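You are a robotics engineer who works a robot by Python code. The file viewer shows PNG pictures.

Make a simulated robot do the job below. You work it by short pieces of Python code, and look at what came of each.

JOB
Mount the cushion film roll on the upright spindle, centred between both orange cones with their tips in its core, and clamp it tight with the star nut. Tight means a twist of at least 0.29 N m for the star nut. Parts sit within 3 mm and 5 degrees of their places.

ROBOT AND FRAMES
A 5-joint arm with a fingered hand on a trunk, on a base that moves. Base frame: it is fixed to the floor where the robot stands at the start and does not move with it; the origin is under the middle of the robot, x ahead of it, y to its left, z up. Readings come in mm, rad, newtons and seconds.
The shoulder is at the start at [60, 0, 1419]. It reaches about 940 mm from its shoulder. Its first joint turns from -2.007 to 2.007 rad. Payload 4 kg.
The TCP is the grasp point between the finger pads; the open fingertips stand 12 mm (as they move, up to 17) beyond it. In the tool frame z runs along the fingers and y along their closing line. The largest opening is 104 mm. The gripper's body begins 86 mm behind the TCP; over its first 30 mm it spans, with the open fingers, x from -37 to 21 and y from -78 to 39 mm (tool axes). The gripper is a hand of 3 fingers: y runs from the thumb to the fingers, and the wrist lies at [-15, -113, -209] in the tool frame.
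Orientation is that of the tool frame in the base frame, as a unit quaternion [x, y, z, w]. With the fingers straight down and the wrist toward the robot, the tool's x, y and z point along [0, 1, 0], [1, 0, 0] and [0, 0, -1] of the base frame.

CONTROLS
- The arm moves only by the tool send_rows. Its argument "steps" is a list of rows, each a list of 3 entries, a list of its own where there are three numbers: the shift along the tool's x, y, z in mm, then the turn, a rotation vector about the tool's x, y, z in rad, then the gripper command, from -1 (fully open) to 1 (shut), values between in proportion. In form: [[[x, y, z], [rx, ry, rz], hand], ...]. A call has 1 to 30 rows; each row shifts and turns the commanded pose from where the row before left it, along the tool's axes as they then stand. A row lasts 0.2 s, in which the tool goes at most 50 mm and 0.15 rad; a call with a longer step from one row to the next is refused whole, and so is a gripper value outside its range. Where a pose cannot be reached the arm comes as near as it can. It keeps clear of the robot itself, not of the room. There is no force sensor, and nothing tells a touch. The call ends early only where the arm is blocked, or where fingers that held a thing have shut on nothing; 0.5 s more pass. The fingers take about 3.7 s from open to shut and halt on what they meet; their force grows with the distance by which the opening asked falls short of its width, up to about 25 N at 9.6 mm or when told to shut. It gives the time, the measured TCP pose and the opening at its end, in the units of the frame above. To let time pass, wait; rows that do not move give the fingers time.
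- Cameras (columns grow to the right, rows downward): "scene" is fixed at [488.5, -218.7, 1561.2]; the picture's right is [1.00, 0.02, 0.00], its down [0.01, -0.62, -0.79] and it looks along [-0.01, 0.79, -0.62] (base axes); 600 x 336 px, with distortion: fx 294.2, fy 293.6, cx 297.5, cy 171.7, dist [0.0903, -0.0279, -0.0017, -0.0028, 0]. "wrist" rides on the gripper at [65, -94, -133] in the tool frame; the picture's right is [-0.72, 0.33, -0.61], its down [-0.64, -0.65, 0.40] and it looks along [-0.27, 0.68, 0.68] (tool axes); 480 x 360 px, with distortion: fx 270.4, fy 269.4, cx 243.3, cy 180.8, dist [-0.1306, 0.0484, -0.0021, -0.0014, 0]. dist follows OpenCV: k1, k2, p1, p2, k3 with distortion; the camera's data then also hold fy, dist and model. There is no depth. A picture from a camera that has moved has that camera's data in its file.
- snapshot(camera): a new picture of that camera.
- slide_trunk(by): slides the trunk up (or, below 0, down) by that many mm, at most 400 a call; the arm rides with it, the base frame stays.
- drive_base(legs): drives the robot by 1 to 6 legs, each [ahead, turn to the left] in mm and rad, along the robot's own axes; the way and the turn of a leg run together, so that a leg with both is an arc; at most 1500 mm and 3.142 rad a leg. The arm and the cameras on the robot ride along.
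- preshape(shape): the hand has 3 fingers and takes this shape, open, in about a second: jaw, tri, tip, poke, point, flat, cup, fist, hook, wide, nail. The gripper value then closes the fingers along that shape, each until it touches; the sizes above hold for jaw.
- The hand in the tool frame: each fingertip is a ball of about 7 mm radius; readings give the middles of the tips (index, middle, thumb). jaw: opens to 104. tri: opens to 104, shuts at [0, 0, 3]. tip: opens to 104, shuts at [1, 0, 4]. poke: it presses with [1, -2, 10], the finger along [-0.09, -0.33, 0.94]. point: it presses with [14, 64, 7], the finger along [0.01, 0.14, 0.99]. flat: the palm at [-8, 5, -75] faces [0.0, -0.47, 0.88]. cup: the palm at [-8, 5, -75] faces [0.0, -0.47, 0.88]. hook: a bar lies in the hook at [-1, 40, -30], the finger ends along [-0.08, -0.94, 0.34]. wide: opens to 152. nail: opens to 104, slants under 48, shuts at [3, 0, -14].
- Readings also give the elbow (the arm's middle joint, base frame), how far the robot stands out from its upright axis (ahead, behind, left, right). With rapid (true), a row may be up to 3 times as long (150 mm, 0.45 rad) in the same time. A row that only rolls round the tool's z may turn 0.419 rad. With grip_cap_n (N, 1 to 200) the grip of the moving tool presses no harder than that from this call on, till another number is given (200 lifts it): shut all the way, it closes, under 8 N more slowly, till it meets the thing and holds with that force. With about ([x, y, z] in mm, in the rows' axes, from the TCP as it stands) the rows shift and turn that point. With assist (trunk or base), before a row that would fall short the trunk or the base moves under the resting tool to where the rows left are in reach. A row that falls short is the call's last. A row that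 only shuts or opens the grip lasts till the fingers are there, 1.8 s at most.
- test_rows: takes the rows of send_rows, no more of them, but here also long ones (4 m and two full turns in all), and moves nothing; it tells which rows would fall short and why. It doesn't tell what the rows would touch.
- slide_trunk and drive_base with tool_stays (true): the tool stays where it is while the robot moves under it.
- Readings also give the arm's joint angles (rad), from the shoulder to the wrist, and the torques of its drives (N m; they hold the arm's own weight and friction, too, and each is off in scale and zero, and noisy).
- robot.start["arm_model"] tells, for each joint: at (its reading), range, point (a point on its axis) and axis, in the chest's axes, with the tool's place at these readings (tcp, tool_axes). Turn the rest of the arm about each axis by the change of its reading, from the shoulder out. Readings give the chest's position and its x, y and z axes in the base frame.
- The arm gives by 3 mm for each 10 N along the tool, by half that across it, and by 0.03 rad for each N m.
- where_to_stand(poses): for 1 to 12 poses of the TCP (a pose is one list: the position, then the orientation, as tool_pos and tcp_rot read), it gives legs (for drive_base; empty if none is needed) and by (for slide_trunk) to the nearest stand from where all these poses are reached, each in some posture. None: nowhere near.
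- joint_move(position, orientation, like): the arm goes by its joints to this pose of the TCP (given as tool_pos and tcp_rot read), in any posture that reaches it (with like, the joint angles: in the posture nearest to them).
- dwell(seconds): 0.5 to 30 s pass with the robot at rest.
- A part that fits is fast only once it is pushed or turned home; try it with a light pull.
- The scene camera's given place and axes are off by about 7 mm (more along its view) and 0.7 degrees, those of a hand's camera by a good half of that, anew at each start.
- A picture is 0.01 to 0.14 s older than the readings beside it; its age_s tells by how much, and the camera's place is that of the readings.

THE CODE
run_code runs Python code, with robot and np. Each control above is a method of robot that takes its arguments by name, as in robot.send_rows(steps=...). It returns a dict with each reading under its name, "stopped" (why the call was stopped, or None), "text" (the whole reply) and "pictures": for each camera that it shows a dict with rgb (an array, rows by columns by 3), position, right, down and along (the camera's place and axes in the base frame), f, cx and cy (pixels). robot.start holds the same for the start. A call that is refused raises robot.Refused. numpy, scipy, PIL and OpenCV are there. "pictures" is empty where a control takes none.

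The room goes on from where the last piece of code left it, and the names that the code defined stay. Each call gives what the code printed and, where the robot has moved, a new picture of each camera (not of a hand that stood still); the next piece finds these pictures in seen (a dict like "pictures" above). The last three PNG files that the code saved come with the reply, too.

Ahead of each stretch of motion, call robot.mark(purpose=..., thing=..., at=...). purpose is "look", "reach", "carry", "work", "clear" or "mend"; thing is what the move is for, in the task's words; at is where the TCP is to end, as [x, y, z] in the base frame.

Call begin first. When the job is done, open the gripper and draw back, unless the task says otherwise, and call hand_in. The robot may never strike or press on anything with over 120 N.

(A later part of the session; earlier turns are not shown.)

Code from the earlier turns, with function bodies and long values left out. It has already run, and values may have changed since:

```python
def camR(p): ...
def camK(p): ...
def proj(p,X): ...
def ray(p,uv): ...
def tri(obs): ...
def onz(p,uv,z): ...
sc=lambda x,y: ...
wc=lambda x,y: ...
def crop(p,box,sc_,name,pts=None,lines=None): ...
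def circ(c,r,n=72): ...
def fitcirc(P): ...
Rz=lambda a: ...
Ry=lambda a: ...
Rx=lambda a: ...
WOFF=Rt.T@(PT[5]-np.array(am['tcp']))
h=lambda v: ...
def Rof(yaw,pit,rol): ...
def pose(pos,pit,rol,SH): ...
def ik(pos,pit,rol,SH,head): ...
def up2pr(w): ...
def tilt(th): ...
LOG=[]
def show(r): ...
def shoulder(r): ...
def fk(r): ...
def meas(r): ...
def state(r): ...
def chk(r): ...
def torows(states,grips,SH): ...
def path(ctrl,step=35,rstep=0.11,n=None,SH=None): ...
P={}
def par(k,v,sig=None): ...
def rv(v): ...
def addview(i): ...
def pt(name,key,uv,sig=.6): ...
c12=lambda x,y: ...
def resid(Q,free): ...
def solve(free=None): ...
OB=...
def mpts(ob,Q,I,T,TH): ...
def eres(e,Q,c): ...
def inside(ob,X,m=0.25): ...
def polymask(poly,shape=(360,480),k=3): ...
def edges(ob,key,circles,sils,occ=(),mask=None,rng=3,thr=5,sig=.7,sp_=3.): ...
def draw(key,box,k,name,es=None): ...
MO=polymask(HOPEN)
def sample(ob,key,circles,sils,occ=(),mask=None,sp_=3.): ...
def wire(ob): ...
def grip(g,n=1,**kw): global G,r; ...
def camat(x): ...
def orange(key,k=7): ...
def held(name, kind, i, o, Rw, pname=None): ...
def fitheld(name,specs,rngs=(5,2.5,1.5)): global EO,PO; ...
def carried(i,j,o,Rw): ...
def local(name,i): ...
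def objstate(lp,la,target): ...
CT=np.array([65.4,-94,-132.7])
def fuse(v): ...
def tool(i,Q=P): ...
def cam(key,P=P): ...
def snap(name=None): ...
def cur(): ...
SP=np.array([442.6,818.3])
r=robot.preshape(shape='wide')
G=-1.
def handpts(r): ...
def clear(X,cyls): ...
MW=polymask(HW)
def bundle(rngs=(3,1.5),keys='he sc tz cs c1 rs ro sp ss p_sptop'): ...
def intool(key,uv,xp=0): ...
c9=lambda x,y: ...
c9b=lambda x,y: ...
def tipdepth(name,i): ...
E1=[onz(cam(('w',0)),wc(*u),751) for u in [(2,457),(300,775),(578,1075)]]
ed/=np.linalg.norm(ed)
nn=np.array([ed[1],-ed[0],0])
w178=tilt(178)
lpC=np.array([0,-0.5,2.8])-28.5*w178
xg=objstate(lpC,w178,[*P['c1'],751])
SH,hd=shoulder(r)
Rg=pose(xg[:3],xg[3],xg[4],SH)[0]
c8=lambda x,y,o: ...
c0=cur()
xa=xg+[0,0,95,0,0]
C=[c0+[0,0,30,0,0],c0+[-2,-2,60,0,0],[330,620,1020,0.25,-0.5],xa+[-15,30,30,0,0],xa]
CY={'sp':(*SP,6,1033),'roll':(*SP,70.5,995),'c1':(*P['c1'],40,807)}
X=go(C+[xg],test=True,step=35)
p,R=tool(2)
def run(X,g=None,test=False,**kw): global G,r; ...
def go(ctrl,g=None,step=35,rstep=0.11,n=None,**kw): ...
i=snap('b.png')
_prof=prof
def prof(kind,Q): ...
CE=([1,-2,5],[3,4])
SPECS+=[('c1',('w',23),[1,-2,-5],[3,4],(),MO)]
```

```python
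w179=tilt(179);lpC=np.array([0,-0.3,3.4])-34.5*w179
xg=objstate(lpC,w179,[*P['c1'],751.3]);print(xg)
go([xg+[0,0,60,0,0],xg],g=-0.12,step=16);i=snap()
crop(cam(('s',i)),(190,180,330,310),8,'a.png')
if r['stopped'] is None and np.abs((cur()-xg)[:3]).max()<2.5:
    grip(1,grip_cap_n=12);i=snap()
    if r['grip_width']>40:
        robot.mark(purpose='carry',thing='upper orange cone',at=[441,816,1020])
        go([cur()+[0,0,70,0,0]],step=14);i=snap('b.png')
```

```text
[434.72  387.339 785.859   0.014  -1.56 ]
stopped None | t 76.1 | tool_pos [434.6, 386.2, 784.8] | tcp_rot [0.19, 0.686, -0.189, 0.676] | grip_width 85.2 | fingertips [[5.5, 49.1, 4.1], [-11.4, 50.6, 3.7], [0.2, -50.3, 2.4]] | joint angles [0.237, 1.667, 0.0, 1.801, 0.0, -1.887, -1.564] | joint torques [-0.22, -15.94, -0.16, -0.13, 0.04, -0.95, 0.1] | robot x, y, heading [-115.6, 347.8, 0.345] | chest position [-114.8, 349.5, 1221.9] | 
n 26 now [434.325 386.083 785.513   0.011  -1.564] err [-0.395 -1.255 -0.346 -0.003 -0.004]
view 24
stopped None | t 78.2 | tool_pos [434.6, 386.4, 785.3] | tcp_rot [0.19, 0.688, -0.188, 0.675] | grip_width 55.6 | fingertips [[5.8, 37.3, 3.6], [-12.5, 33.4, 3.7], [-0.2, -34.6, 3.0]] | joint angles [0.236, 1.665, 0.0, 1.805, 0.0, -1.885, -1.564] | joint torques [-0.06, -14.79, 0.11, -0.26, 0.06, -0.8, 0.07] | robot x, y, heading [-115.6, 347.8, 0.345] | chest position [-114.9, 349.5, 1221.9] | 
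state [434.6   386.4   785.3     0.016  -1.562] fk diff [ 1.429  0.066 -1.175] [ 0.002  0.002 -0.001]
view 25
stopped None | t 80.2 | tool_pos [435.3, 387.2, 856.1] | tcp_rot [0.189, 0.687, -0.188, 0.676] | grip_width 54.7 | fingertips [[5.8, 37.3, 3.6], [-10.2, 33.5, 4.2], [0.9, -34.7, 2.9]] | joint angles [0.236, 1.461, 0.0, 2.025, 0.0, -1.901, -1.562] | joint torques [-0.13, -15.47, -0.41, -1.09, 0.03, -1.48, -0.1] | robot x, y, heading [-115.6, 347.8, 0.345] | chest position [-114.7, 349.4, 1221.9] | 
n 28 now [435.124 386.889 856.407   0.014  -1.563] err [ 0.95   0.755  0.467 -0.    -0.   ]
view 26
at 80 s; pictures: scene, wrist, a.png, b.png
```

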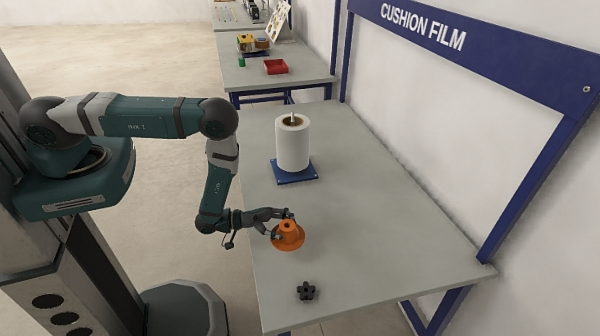

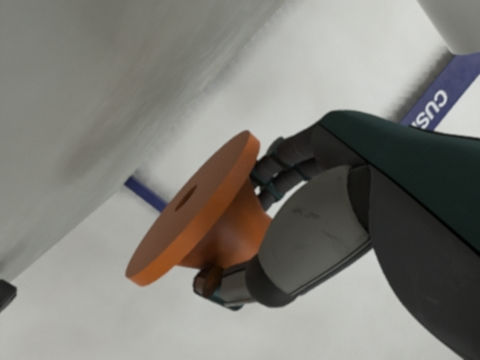

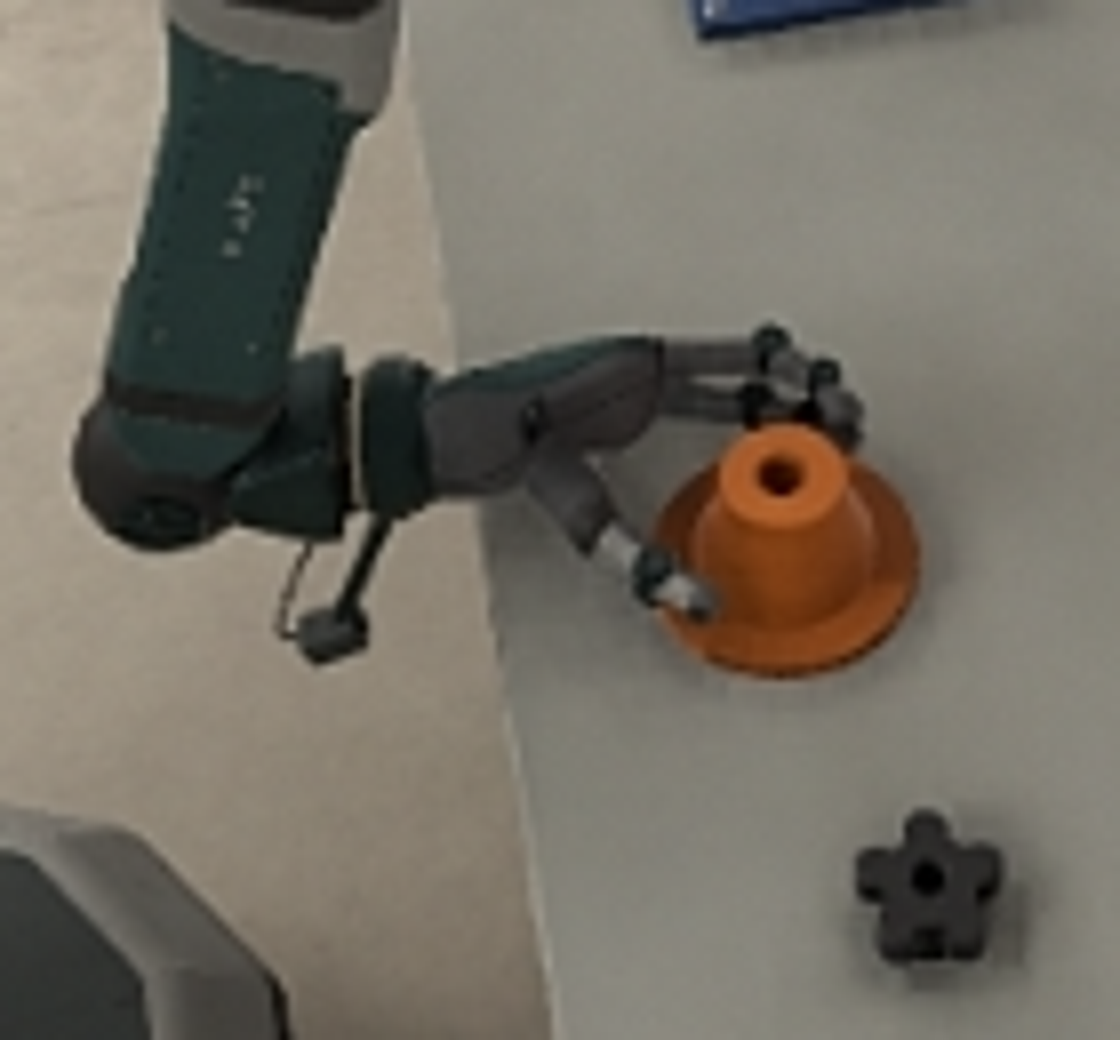

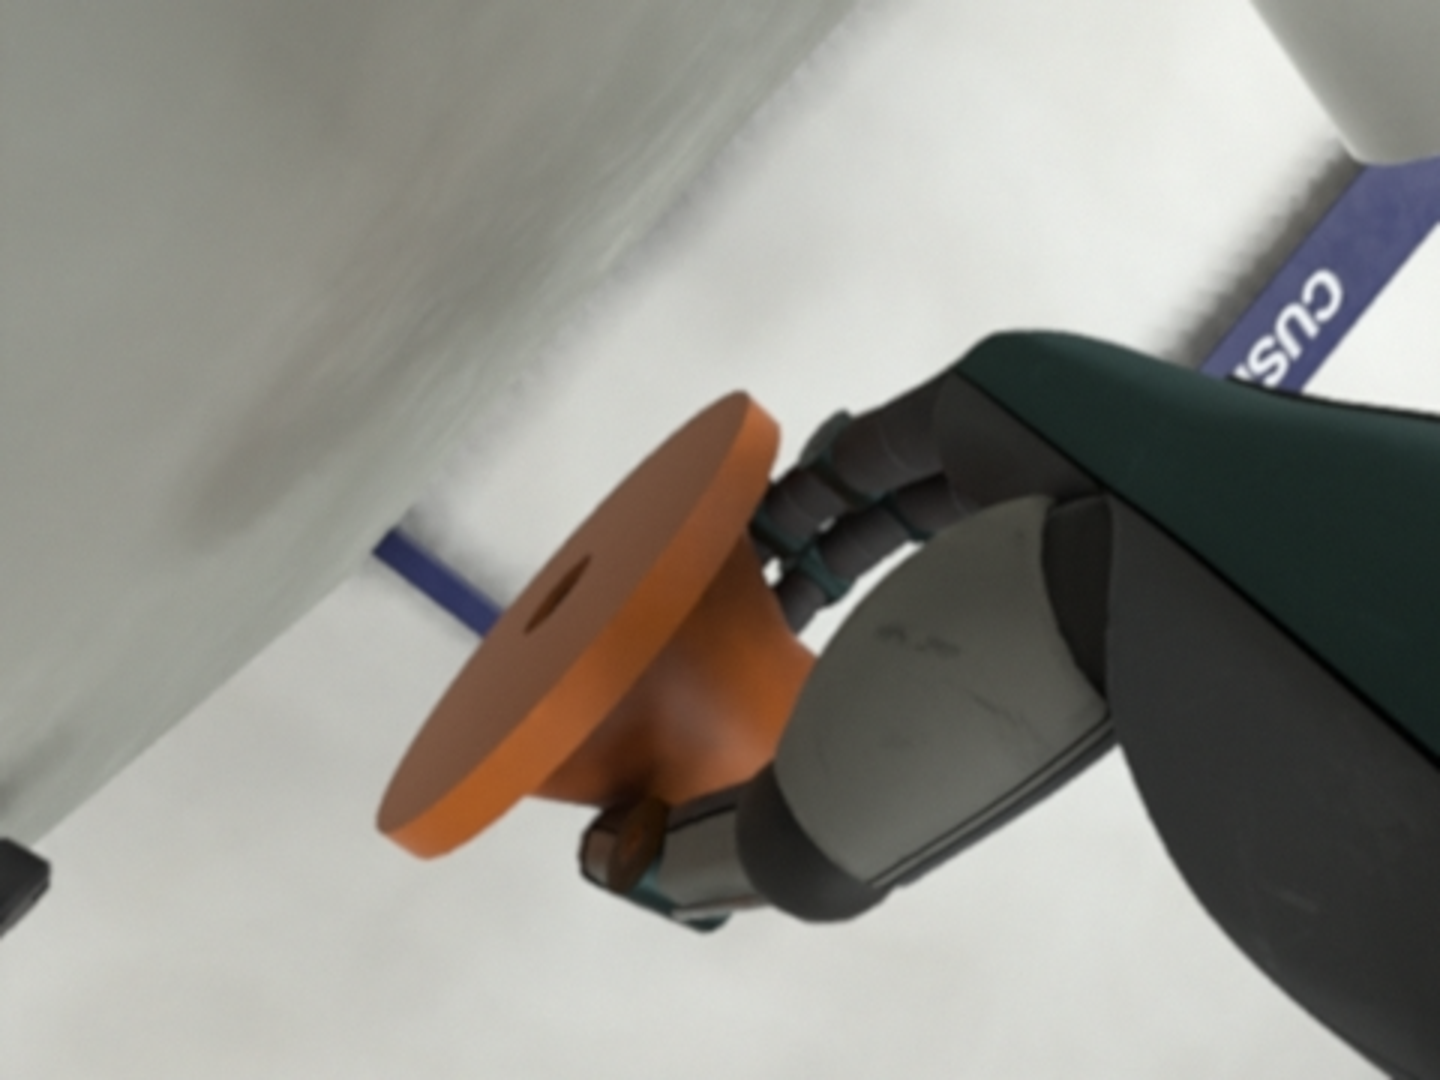

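```python
held('h26','cone',26,*carried(25,26,*OB['c1'][1](P)))
HC2=[(1440,395),(1230,360),(1060,315),(985,318),(940,360),(850,395),(790,440),(745,490),(735,540),(790,650),(800,640),(755,750),(720,780),(640,780),(570,820),(575,890),(700,955),(820,940),(925,900),(1095,755),(1130,860),(1240,990),(1380,1080),(1440,1080)]
MC2=polymask(HC2);CE2=([1,2],[3])
es=fitheld('h26',[(('w',26),*CE2,(),MC2)]);lp,la=local('h26',26);prf=up2pr(-la);print(prf)
C=[[430,440,1010,0,-0.7],[425,690,1078,*prf]]
X=go(C,test=True,rstep=0.125);cl=clear(X,{'sp':(*SP,6,1033),'roll':(*SP,70.5,995)});print(cl)
if min(v[0] for v in cl.values())>30 and len(X)<=31:
    run(X);i=snap()
    held('h27','cone',i,*carried(26,i,*OB['h26'][1](P)));es=fitheld('h27',[(('w',i),*CE2,(),MC2)])
    crop(cam(('w',i)),(0,0,480,360),3,'a.png',lines=wire('h27')+wire('h22')[1:]+wire('sp')[3:]);
```

```text
h26 cost 18.7 266 [35.902 -0.869  3.498  0.013  0.003] [0.048 0.109 0.163 0.001 0.001] world [437.284 384.482 820.586] [ 0.003 -0.013  1.   ]
(np.float64(-0.012553695565374572), np.float64(1.5655730177074643))
28 every row is in reach
fingertips at the last pose, as now bent (base frame): [[462.0, 679.0, 1083.0], [458.0, 681.0, 1066.0], [395.0, 707.0, 1077.0]]
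{'sp': (115.7, 28, 12), 'roll': (89.2, 28, 12)}
stopped None | t 86.2 | tool_pos [425.4, 690.8, 1077.2] | tcp_rot [0.586, 0.392, 0.594, -0.389] | grip_width 54.8 | fingertips [[6.3, 37.3, 4.7], [-10.2, 33.5, 4.2], [0.7, -36.0, 3.1]] | joint angles [-0.183, 0.873, 0.0, 2.206, 0.0, -1.52, 1.566] | joint torques [-0.62, -17.14, -0.38, -3.81, 0.01, -1.47, 0.04] | robot x, y, heading [-115.6, 347.8, 0.345] | chest position [-114.7, 349.7, 1221.9] | 
n 29 now [ 425.241  690.626 1077.309   -0.012    1.567] err [ 0.241  0.626 -0.691  0.001  0.001]
view 27
h27 cost 15.8 256 [34.874 -1.952  3.716 -0.019  0.001] [0.048 0.108 0.165 0.001 0.001] world [ 424.726  694.813 1111.796] [ 0.012 -0.014 -1.   ]
at 86 s; pictures: scene, wrist, a.png
```

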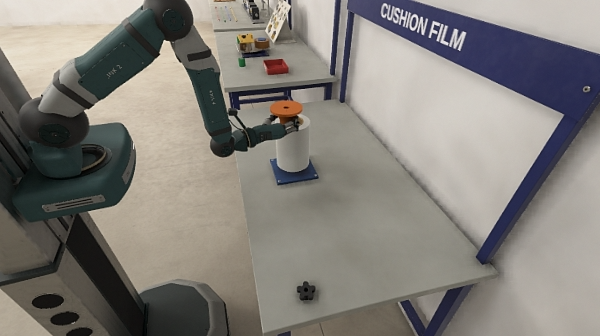

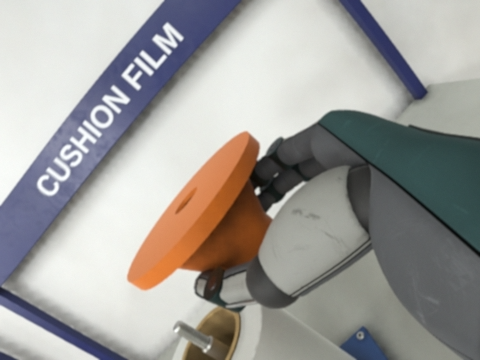

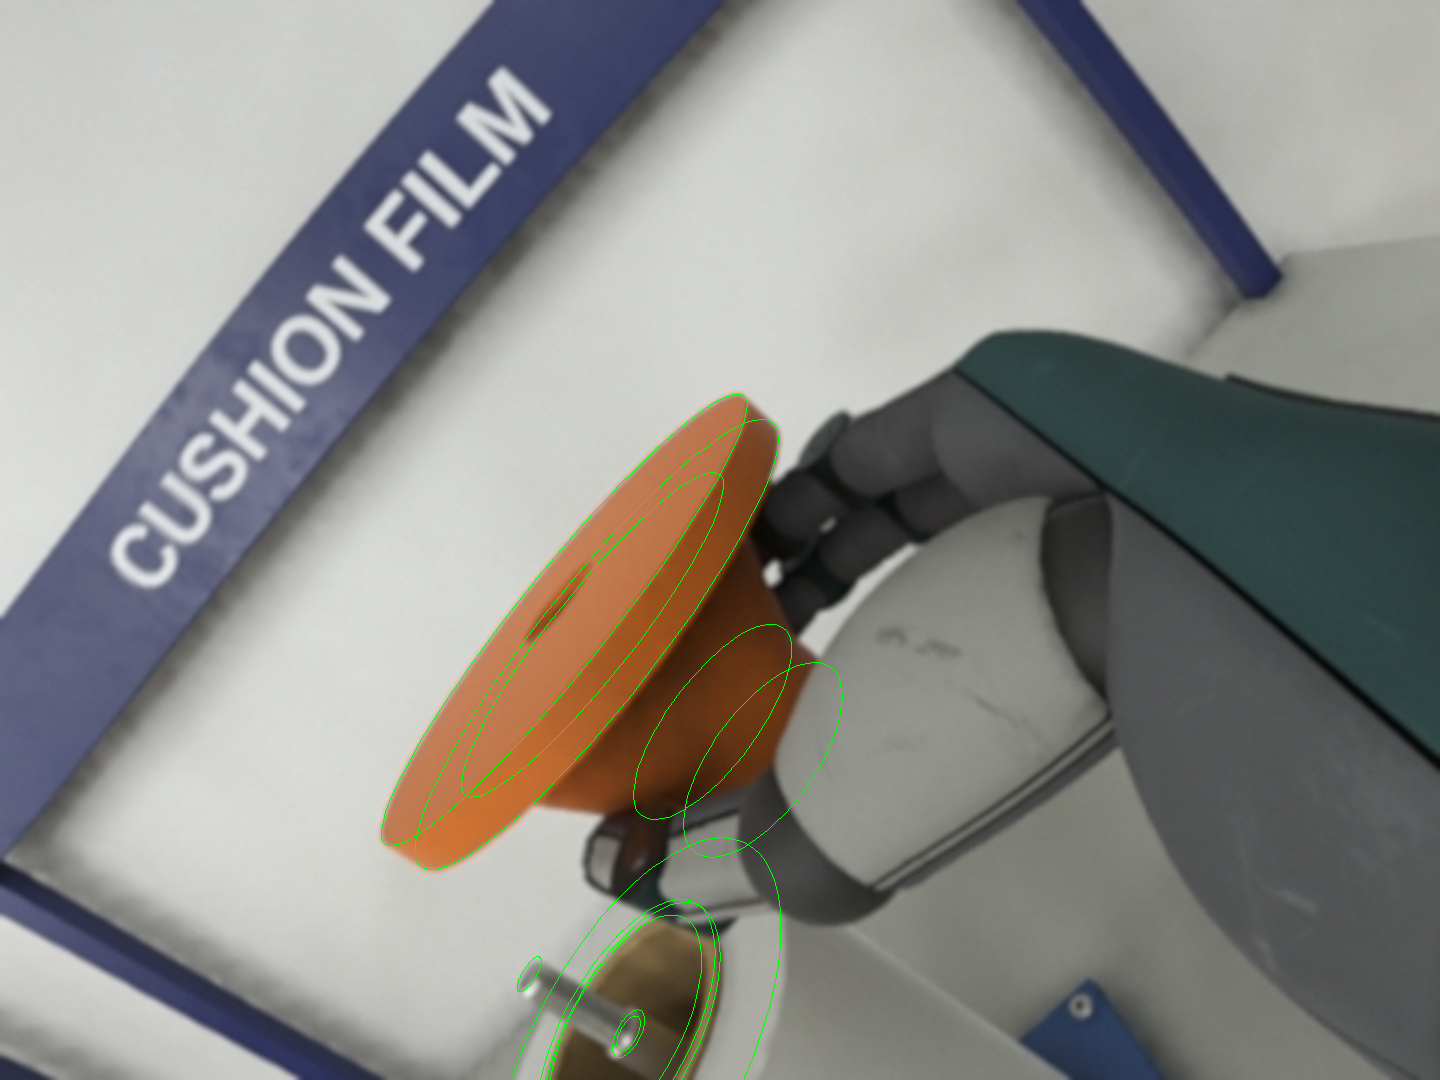

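```python
addview(27);addview(11);addview(12)
par('lowz',783.5);OB['low']=('cone',lambda Q:(np.r_[Q['sp'],Q['lowz']],np.eye(3)))
SPECS+=[('sp',('w',27),[],[5],(),MC2),('low',('w',13),*CE,('sp',),MW)];pt('p_boltFR',('w',27),wc(1080,1005));pt('p_sptop',('w',27),wc(528,975),1)
m=np.ones((360,480),np.uint8);m[185:222,195:235]=0;SPECS+=[('sp',('w',11),[],[5],(),m)];pt('p_sptop',('w',11),(212.5,199),1)
bundle((2.5,1.5),'he v27 tz sp ss p_sptop lowz');SP=P['sp'].copy()
es=fitheld('h27',[(('w',27),*CE2,(),MC2)]);lp,la=local('h27',27)
x=objstate(lp+55.4*la,-la,[*SP,1040]);print(x)
go([x+[-3,-25,14,0,0],x],step=20);i=snap()
held('h28','cone',i,*carried(27,i,*OB['h27'][1](P)));es=fitheld('h28',[(('w',i),*CE2,(),MC2)])
o,Rw=OB['h28'][1](P);print('tip',o+55.4*Rw[:,2]-np.r_[SP,0])
crop(cam(('s',i)),(242,70,332,160),12,'a.png',lines=wire('h28')+wire('sp'));
```

```text
325.257319024876 2611
269.5845015930404 2567
he [ 1.355  3.533  2.541 -0.003 -0.008 -0.005] [0.412 0.462 0.798 0.001 0.001 0.001]
v27 [ 0.43  -0.288 -0.114 -0.    -0.    -0.   ] [0.379 0.427 0.46  0.001 0.001 0.001]
tz [751.329] [0.464]
sp [441.367 819.406] [0.903 0.57 ]
ss [ 30.054  31.454   7.877 241.024   5.821 281.692  10.   ] [0.186 0.661 0.035 9.999 0.092 0.748 3.   ]
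p_sptop [ 441.563  819.45  1032.193] [1.271 1.062 0.865]
lowz [784.422] [0.644]
h27 cost 13.2 255 [34.906 -1.794  3.824 -0.019  0.001] [0.048 0.107 0.165 0.001 0.001] world [ 425.335  694.565 1111.715] [ 0.012 -0.014 -1.   ]
[ 442.121  815.824 1060.431   -0.009    1.584]
stopped None | t 88.4 | tool_pos [442.7, 815.1, 1061.1] | tcp_rot [0.554, 0.431, 0.563, -0.437] | grip_width 54.7 | fingertips [[6.3, 37.3, 4.7], [-10.2, 33.5, 4.2], [0.3, -35.1, 2.9]] | joint angles [-0.335, 0.997, 0.0, 1.88, 0.0, -1.319, 1.58] | joint torques [-0.34, -18.27, -0.13, -6.02, 0.08, -1.42, 0.02] | robot x, y, heading [-115.6, 347.8, 0.345] | chest position [-114.7, 349.7, 1221.9] | 
n 30 now [ 442.272  815.608 1060.95    -0.013    1.579] err [ 0.151 -0.216  0.519 -0.004 -0.005]
view 28
h28 cost 14.1 261 [35.425 -1.2    3.699  0.016 -0.007] [0.049 0.116 0.17  0.001 0.001] world [ 441.952  819.132 1096.135] [-0.01   0.005 -1.   ]
tip [   0.008    0.004 1040.738]
at 88 s; pictures: scene, wrist, a.png
```

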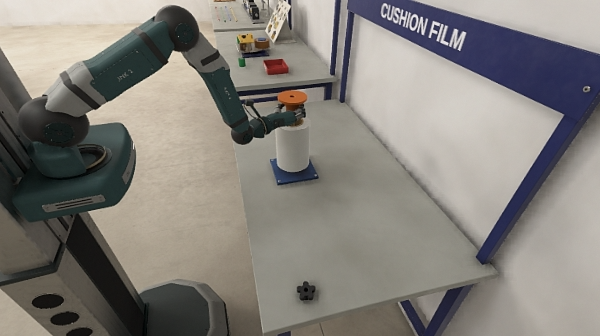

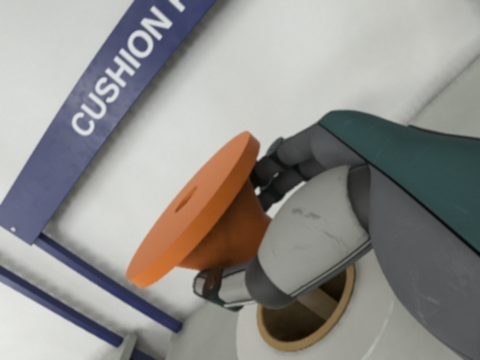

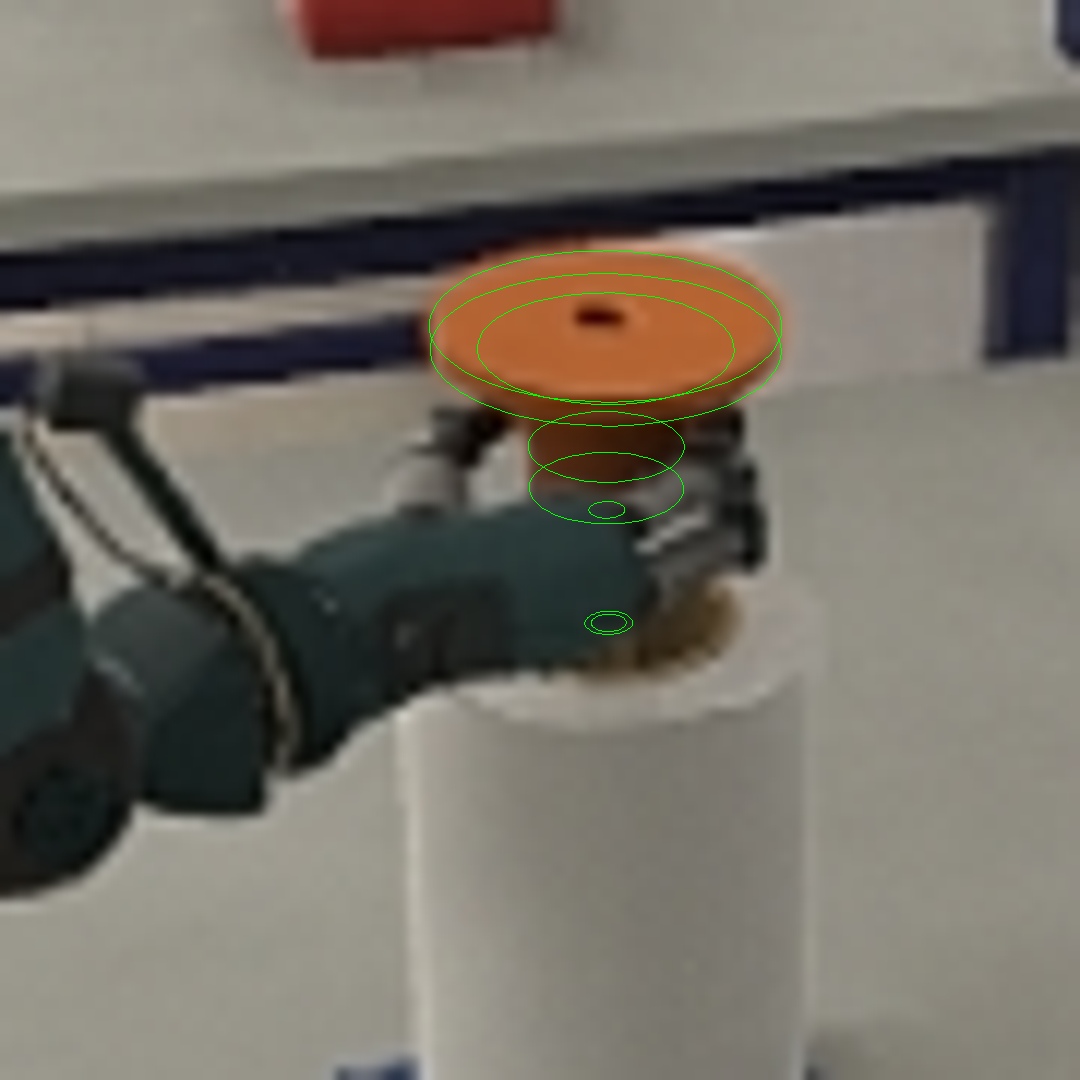

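```python
x=cur();x[2]=1021.5
go([x],step=7);i=snap()
held('h29','cone',i,*carried(28,i,*OB['h28'][1](P)));es=fitheld('h29',[(('w',i),*CE2,(),MC2)])
o,Rw=OB['h29'][1](P);tp=o+55.4*Rw[:,2]-np.r_[SP,0];print('tip',tp)
if tp[2]<1004 and np.hypot(*tp[:2])<2.5:
    grip(-0.15);i=snap('a.png')
    held('h30','cone',i,o-[0,0,13],Rw);es=fitheld('h30',[(('w',i),*CE2,(),MO)],rngs=(12,6,3,1.5))
```

```text
stopped None | t 90.3 | tool_pos [442.7, 814.9, 1021.1] | tcp_rot [0.554, 0.431, 0.563, -0.437] | grip_width 54.0 | fingertips [[6.3, 37.3, 4.7], [-10.2, 33.5, 4.2], [0.2, -36.0, 2.5]] | joint angles [-0.333, 1.103, 0.0, 1.817, 0.0, -1.363, 1.58] | joint torques [-0.07, -20.22, 0.04, -5.37, 0.03, -1.58, 0.06] | robot x, y, heading [-115.6, 347.8, 0.345] | chest position [-114.7, 349.7, 1221.9] | 
n 31 now [ 442.638  815.096 1021.689   -0.013    1.579] err [ 0.291 -0.682  0.189 -0.001 -0.   ]
view 29
h29 cost 14.3 260 [35.282 -1.378  2.866  0.004  0.019] [0.048 0.108 0.162 0.001 0.001] world [ 441.9    817.91  1056.623] [ 0.001  0.022 -1.   ]
tip [   0.616   -0.3   1001.236]
stopped None | t 92.2 | tool_pos [441.0, 815.9, 1020.9] | tcp_rot [0.554, 0.43, 0.562, -0.439] | grip_width 84.2 | fingertips [[5.1, 47.3, 6.4], [-11.4, 47.6, 3.6], [-0.5, -41.8, 4.3]] | joint angles [-0.335, 1.103, 0.0, 1.82, 0.0, -1.363, 1.583] | joint torques [1.92, -20.43, 0.18, -5.74, 0.04, -1.64, 0.02] | robot x, y, heading [-115.6, 347.8, 0.345] | chest position [-114.9, 349.9, 1221.8] | 
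state [ 441.     815.9   1020.9     -0.012    1.583] fk diff [ 0.476 -0.299 -0.631] [ 0.001 -0.     0.   ]
view 30
h30 cost 8.8 184 [17.172 -2.368  6.025 -0.074 -0.06 ] [0.151 0.167 0.497 0.001 0.001] world [ 440.084  822.239 1038.12 ] [ 0.011 -0.073 -0.997]
at 92 s; pictures: scene, wrist, a.png
```

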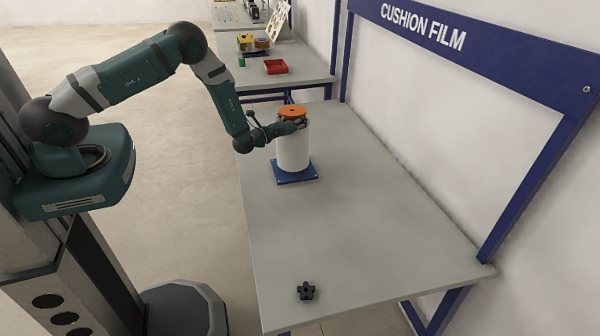

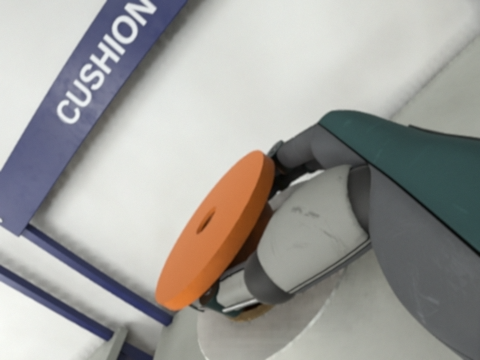

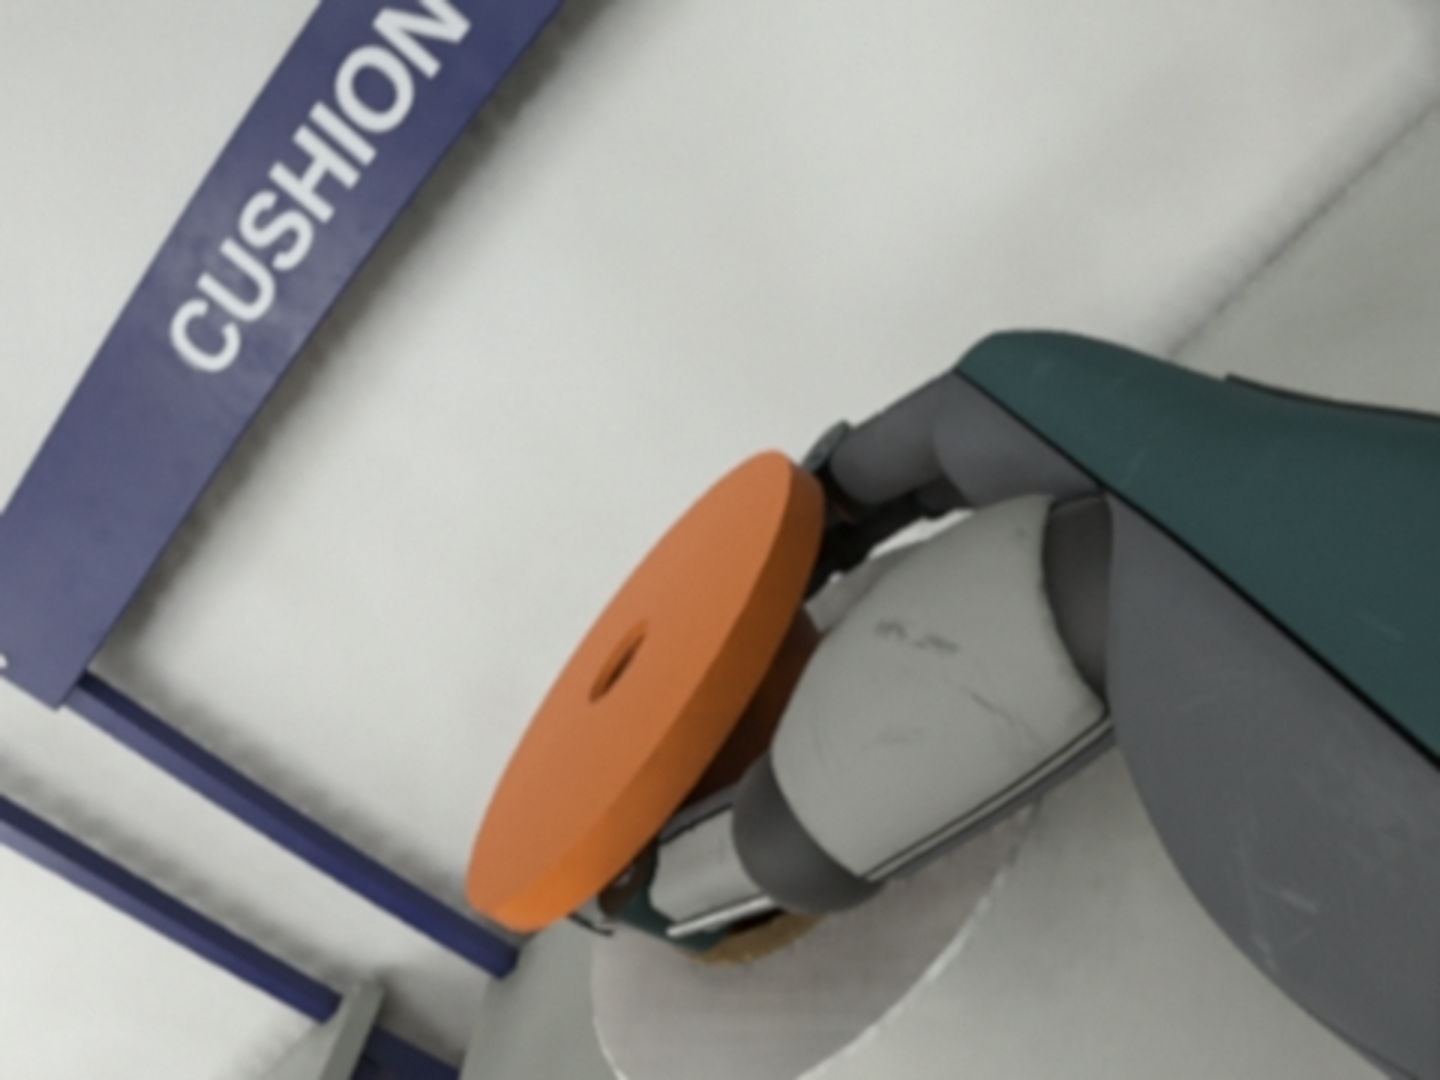

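```python
robot.mark(purpose='clear',thing='upper orange cone',at=[425,740,1060])
grip(-1);i=snap('a.png')
held('h31','cone',i,np.r_[SP,1004.5],Rx(np.pi));es=fitheld('h31',[(('w',i),[1,2],[],(),MW)],rngs=(6,3,1.5))
crop(cam(('s',i)),(242,70,332,160),12,'b.png');
```

```text
stopped None | t 93.2 | tool_pos [442.5, 815.3, 1020.9] | tcp_rot [0.554, 0.43, 0.563, -0.437] | grip_width 151.6 | fingertips [[5.9, 82.9, -14.7], [-10.6, 83.1, -13.1], [-0.4, -83.4, -15.4]] | joint angles [-0.333, 1.101, 0.0, 1.82, 0.0, -1.363, 1.581] | joint torques [-0.45, -18.06, 0.05, -4.75, 0.05, -1.03, -0.06] | robot x, y, heading [-115.5, 347.8, 0.345] | chest position [-114.9, 349.6, 1221.9] | 
state [ 442.5    815.3   1020.9     -0.013    1.58 ] fk diff [ 0.498  0.478 -2.01 ] [-0.001 -0.    -0.   ]
view 31
h31 cost 5.2 88 [-18.481  -7.254  -4.085   0.026   0.024] [0.373 0.434 1.092 0.008 0.006] world [ 434.504  813.295 1003.077] [ 0.024  0.026 -0.999]
at 93 s; pictures: scene, wrist, a.png, b.png
```

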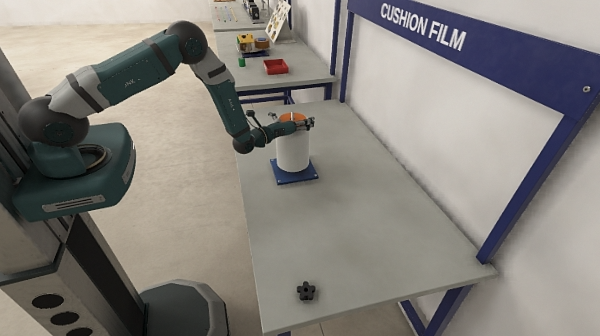

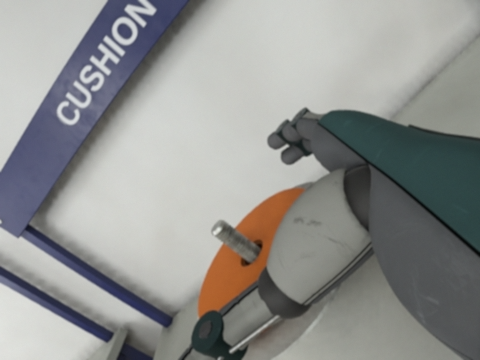

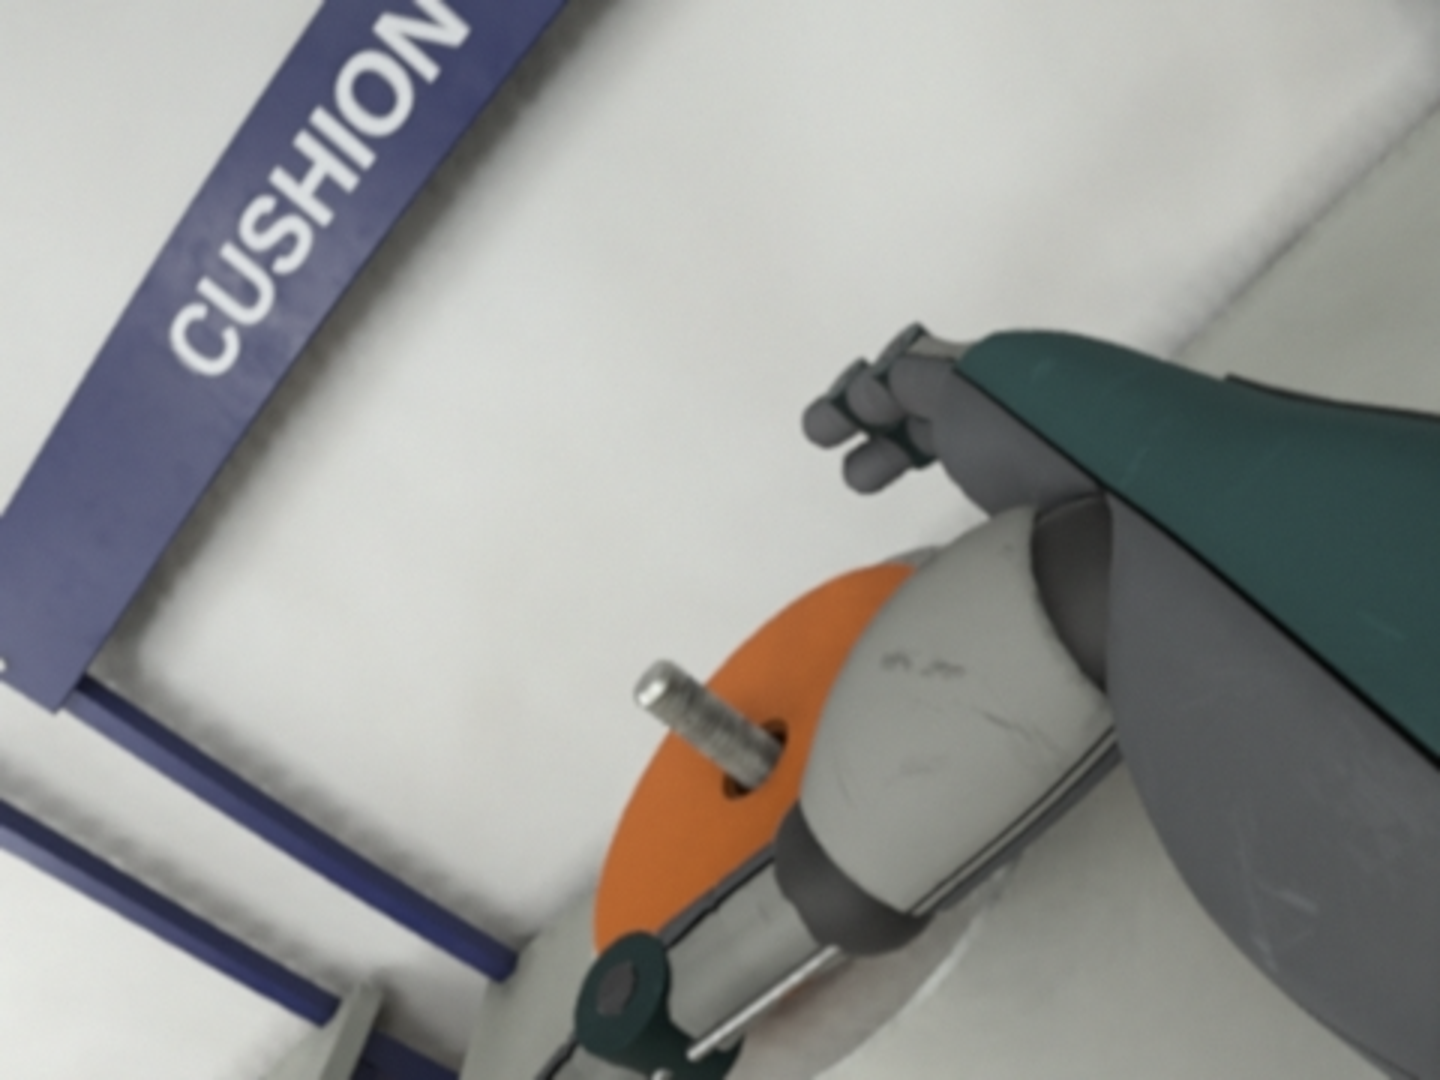

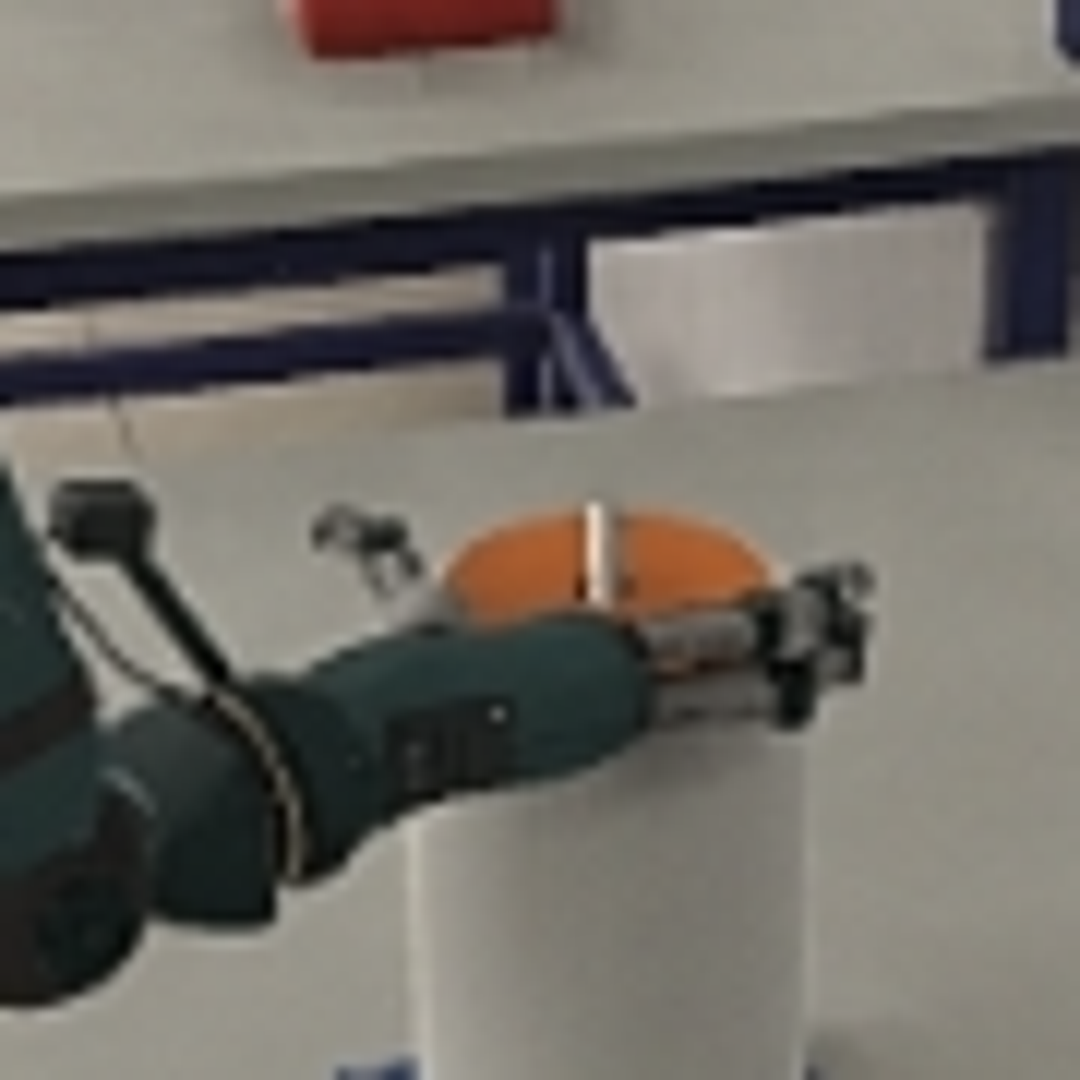

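```python
addview(31);par('upz',1003.5);OB['up']=('cone',lambda Q:(np.r_[Q['sp'],Q['upz']],Rx(np.pi)))
SPECS+=[('up',('w',31),[-1],[],('sp',),MW),('sp',('w',31),[],[5],('up',),MW)]
bundle((4,2,1.5),'he v31 tz sp ss p_sptop lowz upz p_nut')
crop(cam(('w',31)),(200,205,280,280),14,'a.png',lines=[circ(np.r_[P['sp'],P['upz']],10.3),circ(np.r_[P['sp'],1032.5],6)])
crop(cam(('w',0)),(180,240,225,285),20,'b.png')
crop(cam(('s',0)),(290,275,322,307),25,'c.png');
```

```text
399.1137958350375 2698
297.1296294304515 2678
269.95789235706906 2659
he [ 1.325  3.469  2.508 -0.003 -0.008 -0.005] [0.407 0.454 0.793 0.001 0.001 0.001]
v31 [ 0.246 -0.229 -0.     0.     0.    -0.   ] [0.376 0.35  0.5   0.001 0.001 0.001]
tz [751.314] [0.463]
sp [441.341 819.494] [0.889 0.552]
ss [ 30.04   31.457   7.88  241.027   5.801 281.703  10.   ] [ 0.186  0.652  0.035 10.     0.079  0.745  3.   ]
p_sptop [ 441.507  819.482 1032.26 ] [1.264 1.054 0.864]
lowz [784.45] [0.643]
upz [1001.523] [0.605]
p_nut [496.007 235.332 775.089] [1.168 0.758 1.038]
at 93 s; pictures: a.png, b.png, c.png
```

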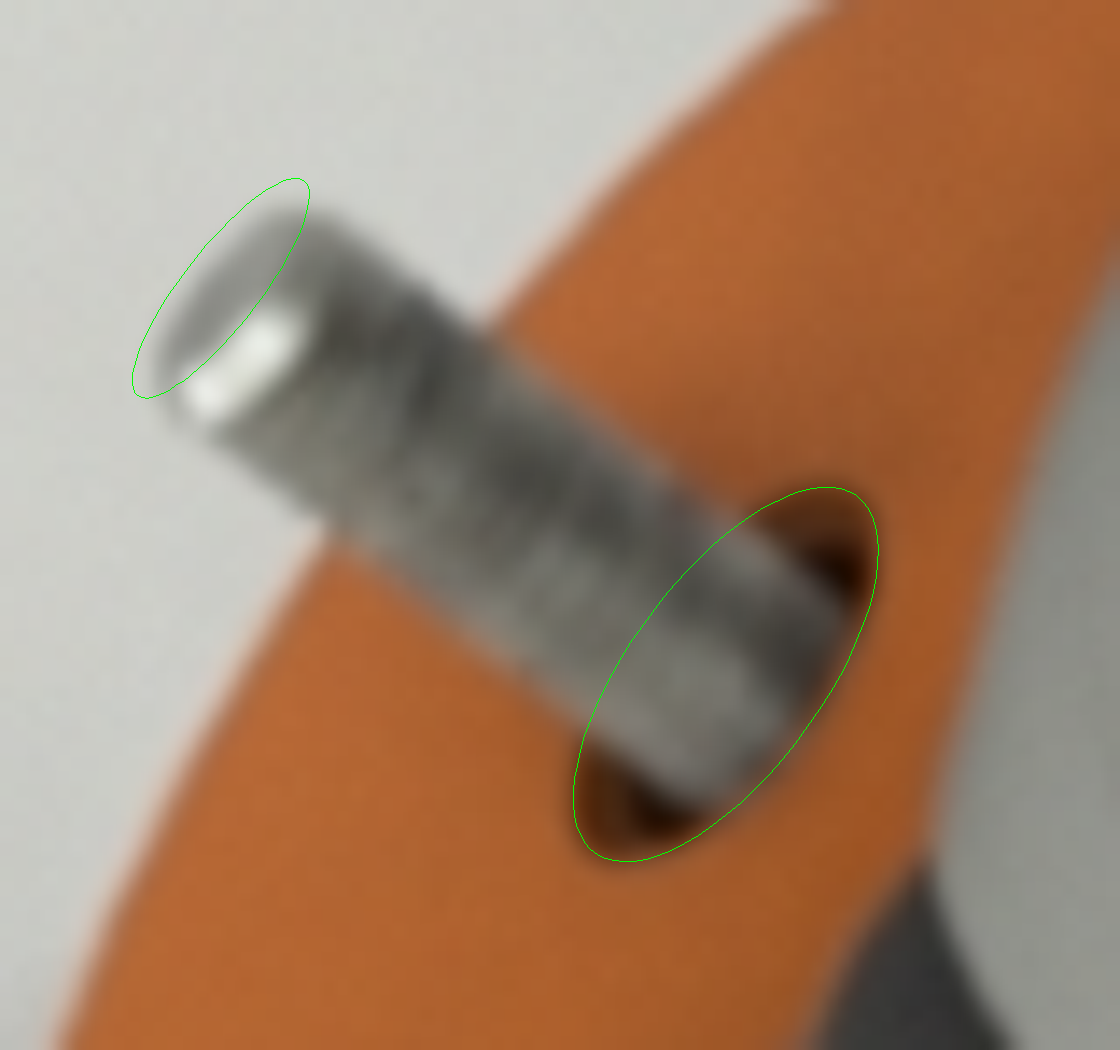

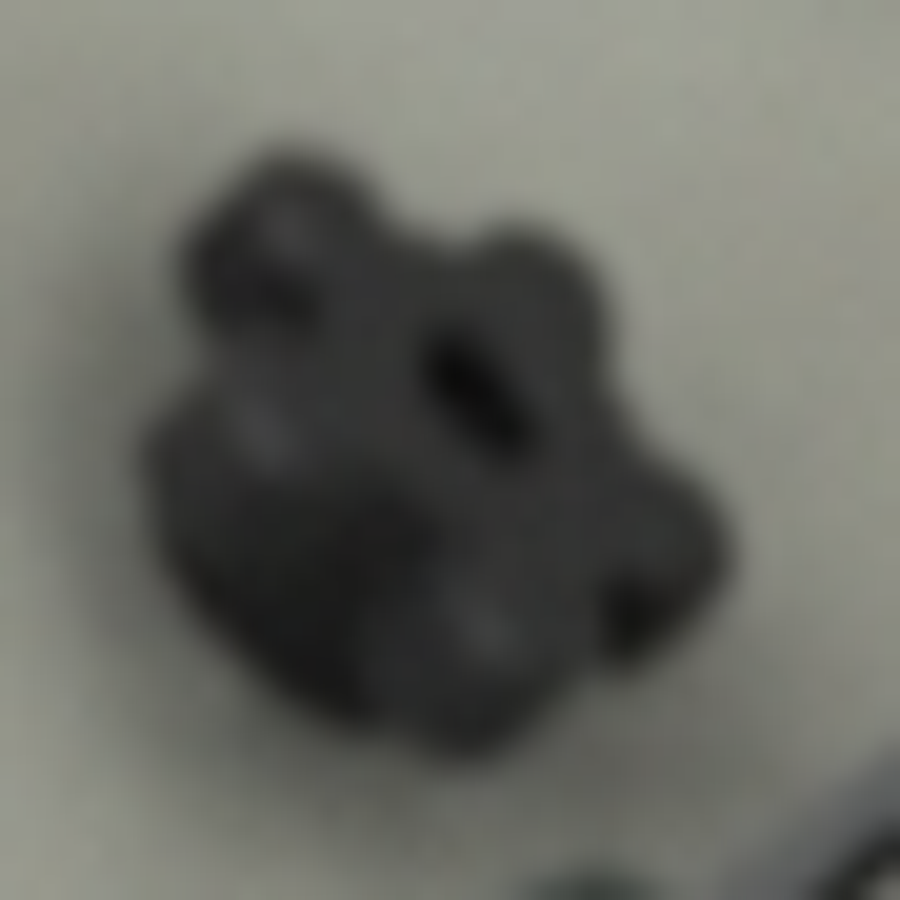

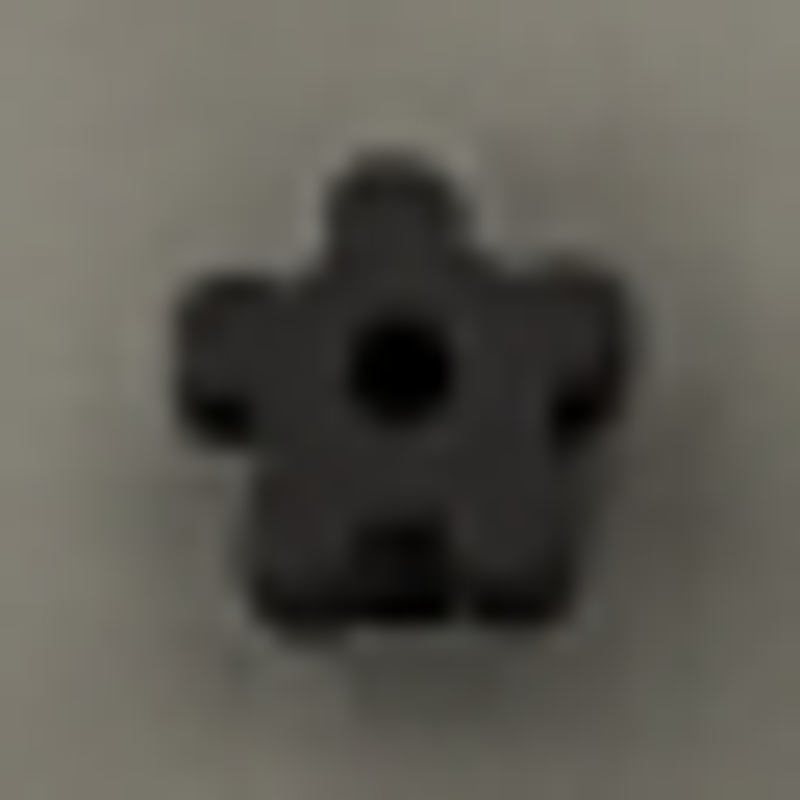

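```python
SP=P['sp'].copy();PRn=up2pr(tilt(103))
c0=cur();C=[c0+[-4,-25,35,0,0],[430,600,1070,0.3,1.1],[490,260,930,0.8,-0.1],[496,228,835,*PRn]]
X=go(C,test=True,step=40,rstep=0.125);cl=clear(X[1:],{'sp':(*SP,6,1033),'roll':(*SP,70.5,994),'fl':(*SP,55,1002),'t':(0,0,3000,751)});print(cl)
R_=pose(X[-1][:3],*PRn,shoulder(r)[0])[0];print('closing azimuth',np.degrees(np.arctan2(R_[1,1],R_[0,1])))
if min(v[0] for v in cl.values())>2 and len(X)<=31:
    robot.mark(purpose='reach',thing='star nut',at=[496,227,771])
    run(X,g=[-1]*4+[-0.37])
    r=robot.preshape(shape='tip');LOG.append(r);G=-1.;show(r);i=snap('a.png')
```

```text
20 every row is in reach
fingertips at the last pose, as now bent (base frame): [[577.0, 240.0, 847.0], [577.0, 223.0, 849.0], [410.0, 229.0, 849.0]]
{'sp': (62.9, 0, 18), 'roll': (14.6, 0, 10), 'fl': (19.2, 0, 9), 't': (88.0, 19, 0)}
closing azimuth 2.142452041388841
stopped None | t 97.8 | tool_pos [494.5, 227.9, 833.9] | tcp_rot [0.689, 0.716, -0.078, 0.08] | grip_width 97.4 | fingertips [[6.3, 59.0, 2.7], [-11.0, 58.8, 3.6], [0.3, -60.4, 0.3]] | joint angles [0.595, 1.016, 0.0, 1.815, 0.0, -0.365, -0.365] | joint torques [-0.28, -18.03, 0.02, -5.49, 0.03, -0.54, 0.01] | robot x, y, heading [-115.6, 347.8, 0.345] | chest position [-114.9, 349.4, 1221.9] | 
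n 34 now [494.008 228.029 834.373   0.894  -0.364] err [-1.992  0.029 -0.627  0.003  0.003]
stopped None | t 98.8 | tool_pos [494.7, 228.0, 834.1] | tcp_rot [0.689, 0.716, -0.078, 0.08] | grip_width 97.3 | fingertips [[0.1, 57.7, 2.0], [-9.1, -3.8, -42.1], [0.3, -60.4, 0.3]] | joint angles [0.593, 1.016, 0.0, 1.817, 0.0, -0.365, -0.365] | joint torques [-0.29, -18.13, 0.06, -5.29, 0.02, -0.61, 0.06] | robot x, y, heading [-115.6, 347.8, 0.345] | chest position [-114.8, 349.4, 1221.9] | 
view 32
at 100 s; pictures: scene, wrist, a.png
```

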